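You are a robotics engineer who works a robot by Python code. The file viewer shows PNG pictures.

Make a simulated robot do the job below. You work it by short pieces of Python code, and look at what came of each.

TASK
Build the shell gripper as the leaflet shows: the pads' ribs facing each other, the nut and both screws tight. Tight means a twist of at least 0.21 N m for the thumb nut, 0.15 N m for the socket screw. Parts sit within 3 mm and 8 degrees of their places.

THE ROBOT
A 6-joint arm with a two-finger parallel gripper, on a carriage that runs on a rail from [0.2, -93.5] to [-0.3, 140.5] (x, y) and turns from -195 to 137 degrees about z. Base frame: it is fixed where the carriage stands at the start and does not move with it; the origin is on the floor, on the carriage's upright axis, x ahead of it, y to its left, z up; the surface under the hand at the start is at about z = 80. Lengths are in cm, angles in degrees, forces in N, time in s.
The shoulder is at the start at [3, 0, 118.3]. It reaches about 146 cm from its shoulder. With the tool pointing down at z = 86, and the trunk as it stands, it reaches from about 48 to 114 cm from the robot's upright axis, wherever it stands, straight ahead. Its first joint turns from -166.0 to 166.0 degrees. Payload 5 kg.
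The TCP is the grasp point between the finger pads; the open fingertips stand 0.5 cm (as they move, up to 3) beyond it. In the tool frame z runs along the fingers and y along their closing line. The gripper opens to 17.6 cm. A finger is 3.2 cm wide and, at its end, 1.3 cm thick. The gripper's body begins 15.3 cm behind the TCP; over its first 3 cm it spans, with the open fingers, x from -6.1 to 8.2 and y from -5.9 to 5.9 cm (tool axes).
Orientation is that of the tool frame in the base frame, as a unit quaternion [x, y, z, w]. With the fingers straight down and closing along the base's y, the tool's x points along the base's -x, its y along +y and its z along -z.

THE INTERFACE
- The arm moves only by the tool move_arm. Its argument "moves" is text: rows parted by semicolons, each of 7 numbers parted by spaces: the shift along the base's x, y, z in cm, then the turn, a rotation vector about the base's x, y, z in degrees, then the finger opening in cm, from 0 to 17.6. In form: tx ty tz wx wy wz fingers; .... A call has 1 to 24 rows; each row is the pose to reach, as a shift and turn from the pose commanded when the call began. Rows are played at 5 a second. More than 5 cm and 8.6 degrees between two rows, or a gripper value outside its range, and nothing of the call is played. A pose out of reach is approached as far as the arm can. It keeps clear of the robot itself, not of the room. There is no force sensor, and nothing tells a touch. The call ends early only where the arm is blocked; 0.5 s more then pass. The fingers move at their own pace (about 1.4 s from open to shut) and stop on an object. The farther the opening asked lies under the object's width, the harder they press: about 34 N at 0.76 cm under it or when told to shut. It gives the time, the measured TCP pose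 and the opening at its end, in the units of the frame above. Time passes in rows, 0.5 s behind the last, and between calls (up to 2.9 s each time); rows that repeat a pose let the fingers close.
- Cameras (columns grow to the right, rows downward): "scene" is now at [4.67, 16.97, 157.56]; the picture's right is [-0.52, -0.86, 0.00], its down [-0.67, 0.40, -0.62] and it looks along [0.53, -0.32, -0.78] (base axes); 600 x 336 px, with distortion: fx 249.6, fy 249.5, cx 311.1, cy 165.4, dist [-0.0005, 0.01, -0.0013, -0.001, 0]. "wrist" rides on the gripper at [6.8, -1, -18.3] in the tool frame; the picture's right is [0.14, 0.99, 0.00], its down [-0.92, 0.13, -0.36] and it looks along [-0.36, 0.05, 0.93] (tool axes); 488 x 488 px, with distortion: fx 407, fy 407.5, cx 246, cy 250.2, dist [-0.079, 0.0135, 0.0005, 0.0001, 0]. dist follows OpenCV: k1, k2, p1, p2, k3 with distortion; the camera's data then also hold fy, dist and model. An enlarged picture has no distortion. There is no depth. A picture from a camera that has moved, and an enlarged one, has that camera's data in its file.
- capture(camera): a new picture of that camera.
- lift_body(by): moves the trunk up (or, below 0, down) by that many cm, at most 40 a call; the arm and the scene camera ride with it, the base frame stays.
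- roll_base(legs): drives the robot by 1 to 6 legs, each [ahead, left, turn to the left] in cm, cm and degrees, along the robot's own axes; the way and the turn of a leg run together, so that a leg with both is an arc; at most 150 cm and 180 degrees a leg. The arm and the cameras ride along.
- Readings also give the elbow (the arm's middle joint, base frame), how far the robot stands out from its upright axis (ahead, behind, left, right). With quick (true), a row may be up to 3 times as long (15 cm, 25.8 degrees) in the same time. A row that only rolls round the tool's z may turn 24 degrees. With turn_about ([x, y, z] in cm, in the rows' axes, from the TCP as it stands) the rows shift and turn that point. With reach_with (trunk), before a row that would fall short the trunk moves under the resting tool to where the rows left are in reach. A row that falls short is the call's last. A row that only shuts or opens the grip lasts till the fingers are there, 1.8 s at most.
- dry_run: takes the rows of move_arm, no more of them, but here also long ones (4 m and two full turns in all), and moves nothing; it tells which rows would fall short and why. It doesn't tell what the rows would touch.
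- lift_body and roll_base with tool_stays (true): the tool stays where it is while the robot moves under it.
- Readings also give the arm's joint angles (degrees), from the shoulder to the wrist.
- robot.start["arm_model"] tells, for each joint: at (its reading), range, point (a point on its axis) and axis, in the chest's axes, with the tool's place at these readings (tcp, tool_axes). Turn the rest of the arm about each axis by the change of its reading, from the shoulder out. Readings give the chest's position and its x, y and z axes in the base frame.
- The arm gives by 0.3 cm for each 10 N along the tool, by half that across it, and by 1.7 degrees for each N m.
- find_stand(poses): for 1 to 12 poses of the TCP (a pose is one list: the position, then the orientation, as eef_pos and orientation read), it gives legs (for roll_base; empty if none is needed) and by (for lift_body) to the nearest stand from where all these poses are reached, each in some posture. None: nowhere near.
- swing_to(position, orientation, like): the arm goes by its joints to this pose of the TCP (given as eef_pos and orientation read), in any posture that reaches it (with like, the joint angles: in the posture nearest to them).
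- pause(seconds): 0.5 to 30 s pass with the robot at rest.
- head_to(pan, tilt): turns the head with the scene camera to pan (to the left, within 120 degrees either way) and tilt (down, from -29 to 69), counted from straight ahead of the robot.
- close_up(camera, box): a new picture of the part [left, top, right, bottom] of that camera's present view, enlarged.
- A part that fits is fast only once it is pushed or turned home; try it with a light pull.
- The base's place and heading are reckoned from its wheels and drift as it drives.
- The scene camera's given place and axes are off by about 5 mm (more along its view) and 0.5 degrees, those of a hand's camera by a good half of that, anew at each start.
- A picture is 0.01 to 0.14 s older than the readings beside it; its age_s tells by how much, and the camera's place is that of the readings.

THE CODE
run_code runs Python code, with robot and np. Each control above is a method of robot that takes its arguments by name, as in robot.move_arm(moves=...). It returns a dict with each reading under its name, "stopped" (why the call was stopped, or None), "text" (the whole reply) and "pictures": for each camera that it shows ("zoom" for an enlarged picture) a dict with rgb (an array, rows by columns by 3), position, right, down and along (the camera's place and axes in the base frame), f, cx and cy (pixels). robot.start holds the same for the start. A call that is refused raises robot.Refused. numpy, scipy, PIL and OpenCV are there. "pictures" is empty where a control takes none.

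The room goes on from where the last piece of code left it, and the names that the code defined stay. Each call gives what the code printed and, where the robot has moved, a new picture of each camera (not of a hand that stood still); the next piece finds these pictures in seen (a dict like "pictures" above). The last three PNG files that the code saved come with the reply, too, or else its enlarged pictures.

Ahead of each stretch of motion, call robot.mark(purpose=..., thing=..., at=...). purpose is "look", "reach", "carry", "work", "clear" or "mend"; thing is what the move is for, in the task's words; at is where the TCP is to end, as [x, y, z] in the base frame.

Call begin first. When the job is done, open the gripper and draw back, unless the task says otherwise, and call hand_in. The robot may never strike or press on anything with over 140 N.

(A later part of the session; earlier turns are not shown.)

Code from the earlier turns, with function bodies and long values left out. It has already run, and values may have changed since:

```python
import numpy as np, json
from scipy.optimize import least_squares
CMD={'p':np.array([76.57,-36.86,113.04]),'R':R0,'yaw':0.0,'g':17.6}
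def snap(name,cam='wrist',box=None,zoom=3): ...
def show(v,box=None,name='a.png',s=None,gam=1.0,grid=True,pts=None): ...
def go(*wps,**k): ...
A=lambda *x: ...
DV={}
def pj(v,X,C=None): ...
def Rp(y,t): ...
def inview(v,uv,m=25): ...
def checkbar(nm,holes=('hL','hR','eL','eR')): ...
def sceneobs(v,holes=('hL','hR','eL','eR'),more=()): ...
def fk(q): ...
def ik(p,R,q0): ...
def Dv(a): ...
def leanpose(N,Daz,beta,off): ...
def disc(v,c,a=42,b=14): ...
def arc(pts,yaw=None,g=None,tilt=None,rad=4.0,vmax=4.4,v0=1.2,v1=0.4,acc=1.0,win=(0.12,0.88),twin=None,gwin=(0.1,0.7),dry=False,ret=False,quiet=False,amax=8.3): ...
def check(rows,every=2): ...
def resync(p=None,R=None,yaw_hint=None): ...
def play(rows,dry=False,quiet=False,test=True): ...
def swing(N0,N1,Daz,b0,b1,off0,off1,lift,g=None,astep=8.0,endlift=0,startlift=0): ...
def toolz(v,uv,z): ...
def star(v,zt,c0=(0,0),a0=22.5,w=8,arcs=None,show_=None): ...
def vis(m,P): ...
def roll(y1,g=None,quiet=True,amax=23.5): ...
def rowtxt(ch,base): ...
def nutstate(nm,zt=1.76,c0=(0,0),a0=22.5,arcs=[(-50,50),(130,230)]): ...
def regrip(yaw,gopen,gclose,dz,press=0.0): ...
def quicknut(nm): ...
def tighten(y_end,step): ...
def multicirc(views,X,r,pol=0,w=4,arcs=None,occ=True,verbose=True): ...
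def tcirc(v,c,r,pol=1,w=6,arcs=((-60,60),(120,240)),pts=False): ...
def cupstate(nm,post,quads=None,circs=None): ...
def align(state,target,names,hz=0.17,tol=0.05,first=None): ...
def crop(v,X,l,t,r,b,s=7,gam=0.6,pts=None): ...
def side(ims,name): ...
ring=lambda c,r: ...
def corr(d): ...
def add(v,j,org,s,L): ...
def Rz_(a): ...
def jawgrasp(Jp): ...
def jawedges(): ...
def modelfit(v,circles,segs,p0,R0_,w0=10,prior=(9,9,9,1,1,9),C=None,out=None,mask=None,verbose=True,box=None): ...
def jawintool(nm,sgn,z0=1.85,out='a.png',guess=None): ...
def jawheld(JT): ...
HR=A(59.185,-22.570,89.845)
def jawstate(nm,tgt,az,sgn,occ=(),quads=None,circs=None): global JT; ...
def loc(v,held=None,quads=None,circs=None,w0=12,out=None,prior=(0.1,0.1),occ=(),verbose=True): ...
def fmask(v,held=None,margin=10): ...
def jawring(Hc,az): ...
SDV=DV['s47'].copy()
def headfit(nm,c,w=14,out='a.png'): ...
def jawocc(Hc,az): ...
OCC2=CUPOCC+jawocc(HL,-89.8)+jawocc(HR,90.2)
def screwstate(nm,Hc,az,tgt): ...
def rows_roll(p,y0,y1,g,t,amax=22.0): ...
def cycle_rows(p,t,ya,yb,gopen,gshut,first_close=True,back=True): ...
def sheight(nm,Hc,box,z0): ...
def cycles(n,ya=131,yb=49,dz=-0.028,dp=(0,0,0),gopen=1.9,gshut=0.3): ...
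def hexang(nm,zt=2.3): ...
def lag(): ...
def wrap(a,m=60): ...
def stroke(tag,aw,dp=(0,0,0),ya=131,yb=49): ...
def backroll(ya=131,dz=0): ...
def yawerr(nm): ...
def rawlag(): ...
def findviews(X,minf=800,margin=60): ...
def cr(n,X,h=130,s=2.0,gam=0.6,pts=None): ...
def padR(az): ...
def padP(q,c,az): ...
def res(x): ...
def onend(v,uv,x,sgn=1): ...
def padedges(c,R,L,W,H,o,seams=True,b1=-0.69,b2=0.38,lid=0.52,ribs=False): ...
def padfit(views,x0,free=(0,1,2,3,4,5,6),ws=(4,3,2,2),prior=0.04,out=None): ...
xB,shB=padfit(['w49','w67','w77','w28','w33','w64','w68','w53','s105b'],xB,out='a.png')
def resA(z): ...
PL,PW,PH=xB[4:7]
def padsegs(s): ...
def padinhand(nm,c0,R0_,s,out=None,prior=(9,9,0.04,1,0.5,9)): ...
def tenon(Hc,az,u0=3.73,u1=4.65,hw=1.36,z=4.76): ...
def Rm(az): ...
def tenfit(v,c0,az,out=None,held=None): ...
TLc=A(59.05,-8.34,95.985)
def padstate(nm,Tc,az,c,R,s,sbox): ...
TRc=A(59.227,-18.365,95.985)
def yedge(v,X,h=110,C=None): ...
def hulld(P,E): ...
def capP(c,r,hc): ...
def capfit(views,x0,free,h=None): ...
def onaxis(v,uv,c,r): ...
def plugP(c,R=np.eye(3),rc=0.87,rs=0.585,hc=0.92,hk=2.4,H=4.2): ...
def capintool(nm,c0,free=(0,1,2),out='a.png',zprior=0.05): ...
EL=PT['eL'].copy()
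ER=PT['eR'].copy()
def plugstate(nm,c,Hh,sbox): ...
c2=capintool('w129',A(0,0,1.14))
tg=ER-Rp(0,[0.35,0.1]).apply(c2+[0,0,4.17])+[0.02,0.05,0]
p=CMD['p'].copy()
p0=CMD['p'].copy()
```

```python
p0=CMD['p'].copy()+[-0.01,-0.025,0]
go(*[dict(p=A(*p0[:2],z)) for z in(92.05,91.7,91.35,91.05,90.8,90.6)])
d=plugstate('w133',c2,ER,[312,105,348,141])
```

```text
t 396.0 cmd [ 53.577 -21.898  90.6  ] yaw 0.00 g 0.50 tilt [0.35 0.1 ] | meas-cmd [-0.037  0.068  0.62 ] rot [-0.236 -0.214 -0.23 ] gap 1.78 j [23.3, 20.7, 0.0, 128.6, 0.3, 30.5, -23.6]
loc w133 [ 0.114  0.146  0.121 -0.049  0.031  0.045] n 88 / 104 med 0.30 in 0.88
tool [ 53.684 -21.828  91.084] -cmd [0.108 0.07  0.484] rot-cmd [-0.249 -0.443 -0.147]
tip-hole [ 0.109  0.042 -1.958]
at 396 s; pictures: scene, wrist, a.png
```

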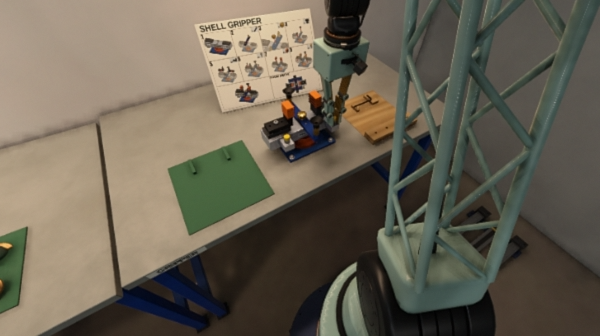

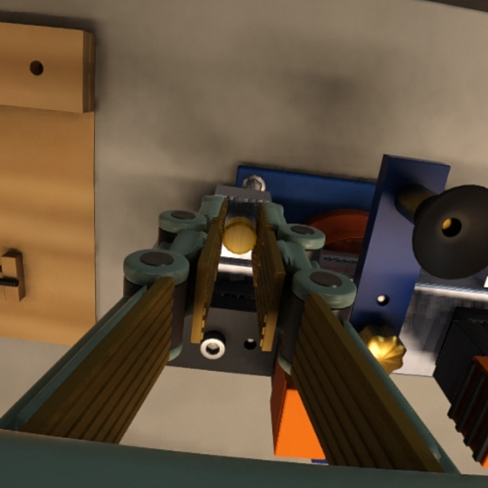

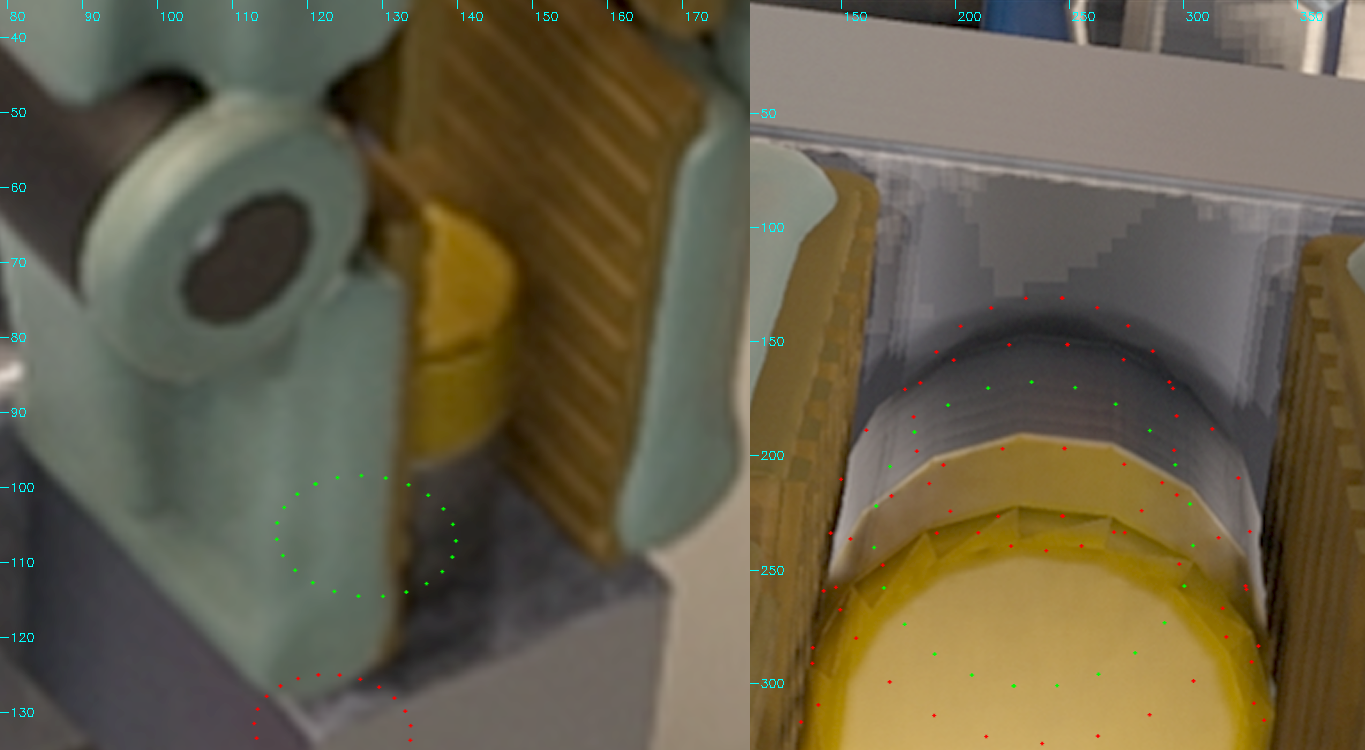

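```python
p0=CMD['p'].copy()
robot.mark(purpose='clear',thing='plug',at=[59,-21,114])
go(dict(p=A(*p0[:2],91.15)),dict(g=3.2),quiet=True)
arc([A(*p0[:2],104),A(59,-21,114)],g=8,tilt=[0,0],rad=4,win=(0.4,0.9),gwin=(0.45,0.95),v0=1.0,v1=0.8)
snap('w134');pT,RT=loc('w134',None,occ=OCC2)
show('w134',[350,100,1500,800],'a.png',s=1.3,gam=0.7)
snap('s134','scene',[255,84,345,165],6);DV['s134']=SDV;show('s134',None,'b.png',s=2.2,gam=0.7)
snap('s134l','scene',[215,60,320,112],6);show('s134l',None,'c.png',s=2.2,gam=0.9)
```

```text
t 399.4 cmd [ 59. -21. 114.] yaw 0.00 g 8.00 tilt [0. 0.] | meas-cmd [-0.06 -0.11 -0.11] rot [-0.344 -0.229 -0.344] gap 7.96 j [20.2, 10.5, 0.0, 108.9, -0.2, 60.2, -20.1]
loc w134 [-0.045  0.053 -0.075  0.039 -0.093 -0.122] n 380 / 464 med 0.23 in 0.95
tool [ 58.956 -20.914 114.001] -cmd [-0.044  0.086  0.001] rot-cmd [-0.398 -0.488 -0.218]
at 399 s; pictures: scene, wrist, a.png, b.png, c.png
```

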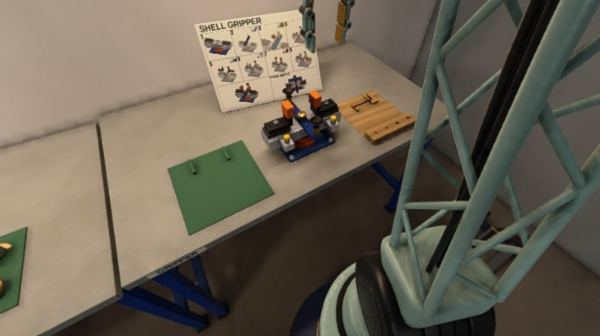

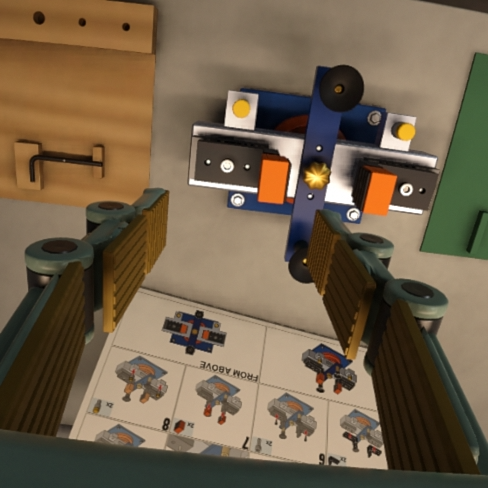

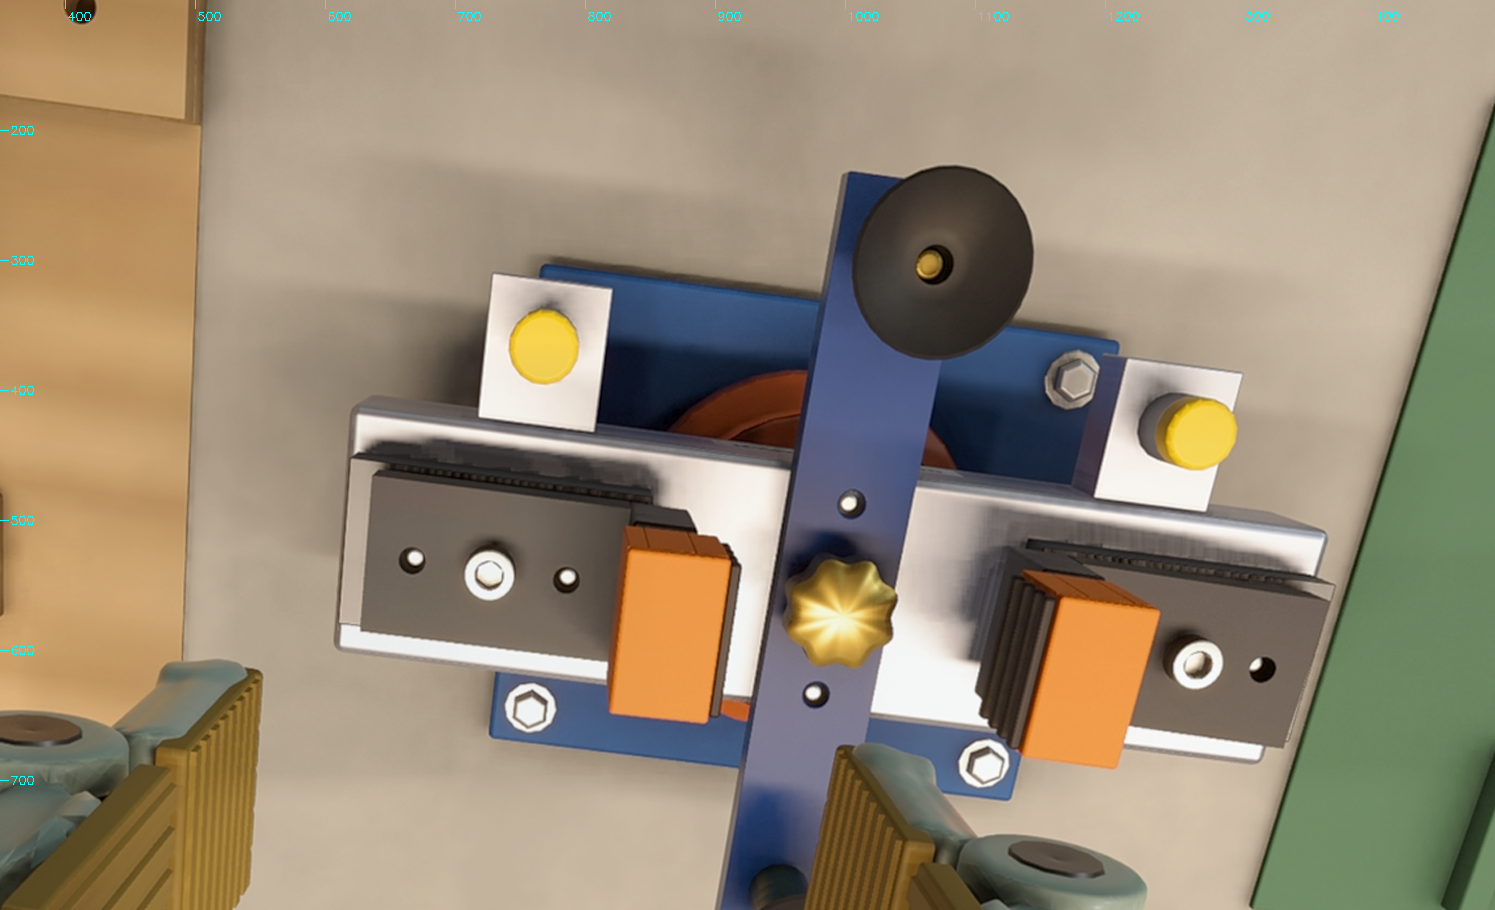

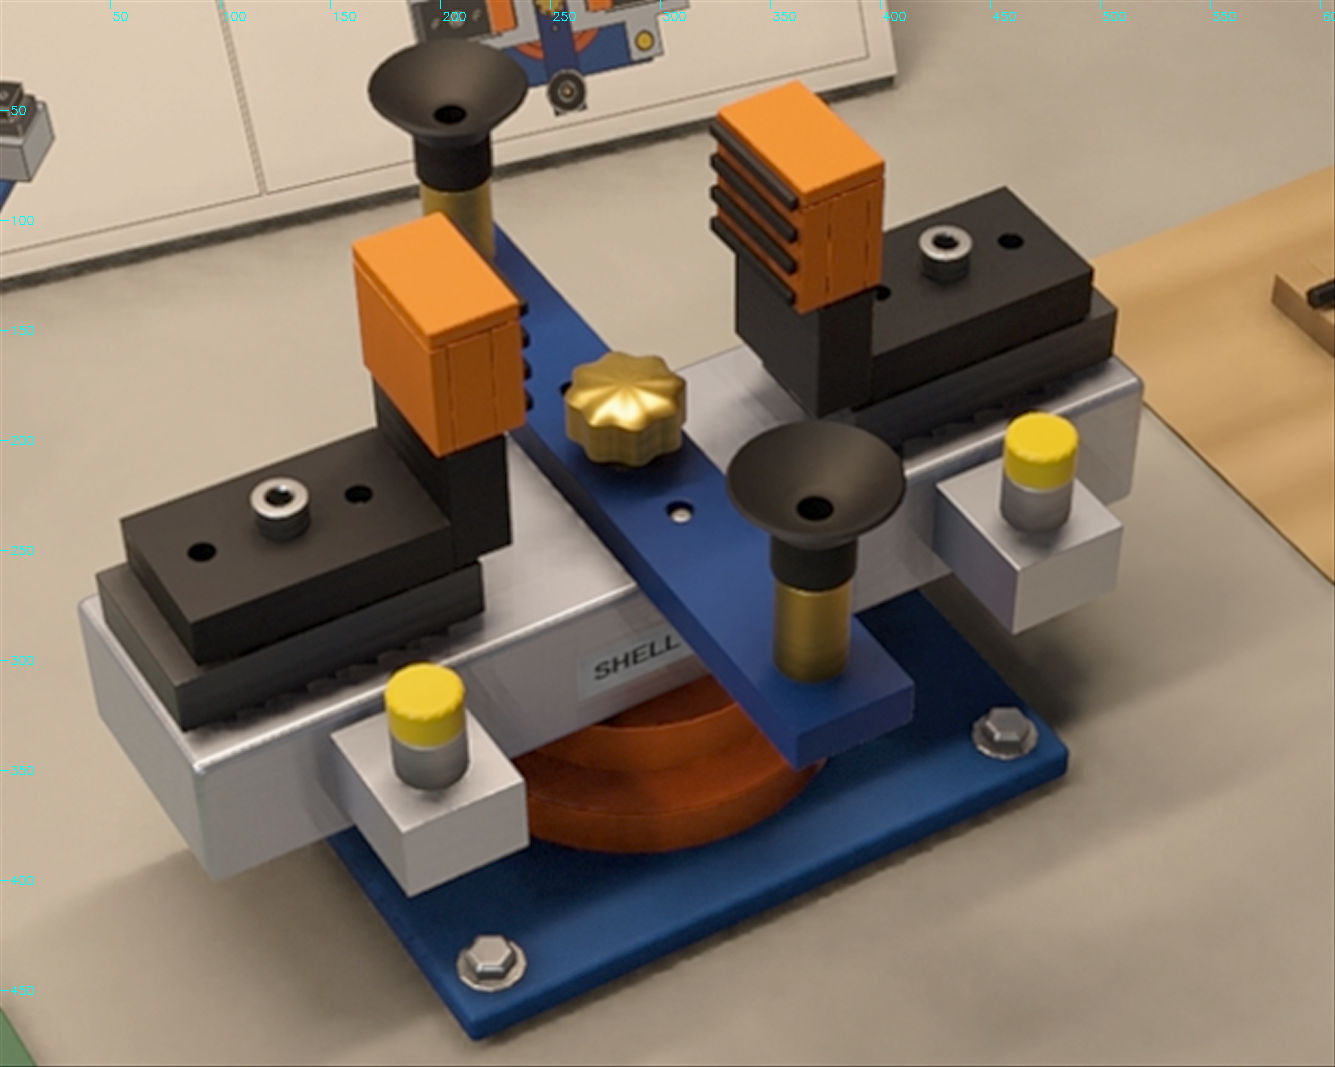

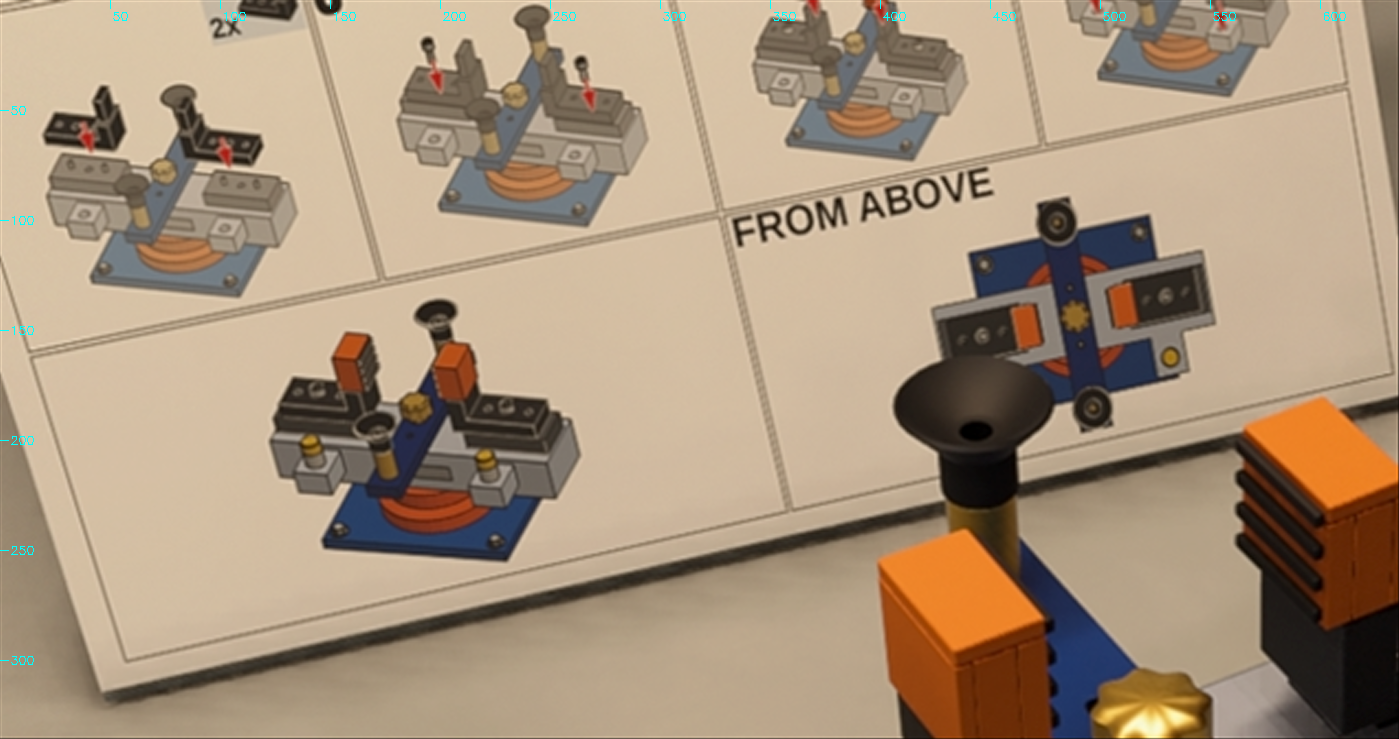

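```python
print('left screw');sheight('s134',A(59.095,-4.14,0),None,91.99)
print('right screw');sheight('s134',HR,None,91.99)
for nm,Hh in(('plug L',EL),('plug R',ER)):
    def yedge_h(v,X): return yedge(v,X,60 if v[0]=='w' else 26)
    X0=Hh+[0,0,2.35];E={v:yedge_h(v,X0) for v in('w134','s134')}
    f=least_squares(lambda c:np.concatenate([hulld(pj(v,capP(c,0.883,0.95)),E[v]) for v in E]),X0,loss='soft_l1');print(nm,'top - ear hole',f.x-Hh)
for Tc,az in((TLc,-90.3),(TRc,91.3)):
    c0=Tc+padR(az)@A(0,0.15,0)+[0,0,0.7]
    x,_=padfit(['w134','s134'],np.r_[c0,az,xB[4:]],free=(0,1,2,3));print(' pad bottom - shoulder %.2f'%(x[2]-PH-(91.225+1.984)),'xy off',x[:2]-c0[:2],'az',x[3]-az)
pts=[]
for c in(A(50.6,-13.35,94.7),A(67.64,-13.29,94.7)): pts+=list(pj('s134',ring(c,2.0)))
show('s134',[130,0,450,330],'a.png',s=3,gam=0.6,pts=pts)
```

```text
left screw
head top z 92.043 gap 0.008 r 0.643 [0.012, 0.012]
right screw
head top z 91.998 gap -0.037 r 0.645 [0.001, 0.001]
plug L top - ear hole [ 0.006 -0.003  2.496]
plug R top - ear hole [-0.022  0.008  2.495]
pad [ 59.044  -8.499  96.724 -90.42    1.886   1.141   3.431] {'w134': [0.1, -0.2], 's134': [0.1, 0.2]}
 pad bottom - shoulder 0.08 xy off [-0.006 -0.009] az -0.12021295943399934
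pad [ 59.218 -18.217  96.713  91.214   1.886   1.141   3.431] {'w134': [-0.1, -0.2], 's134': [0.1, 0.2]}
 pad bottom - shoulder 0.07 xy off [-0.006 -0.002] az -0.08636618169839494
at 399 s; pictures: a.png
```

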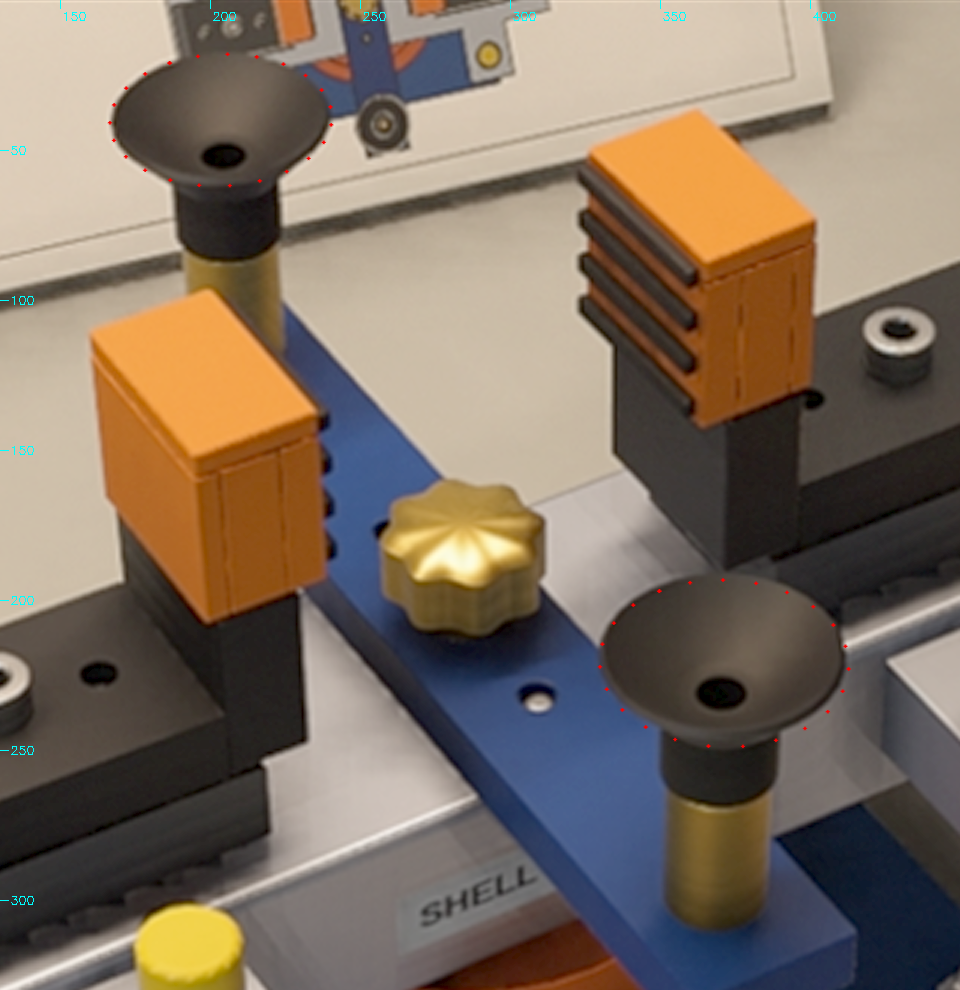

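Request:
hand_in()

```text
Handed in.
```

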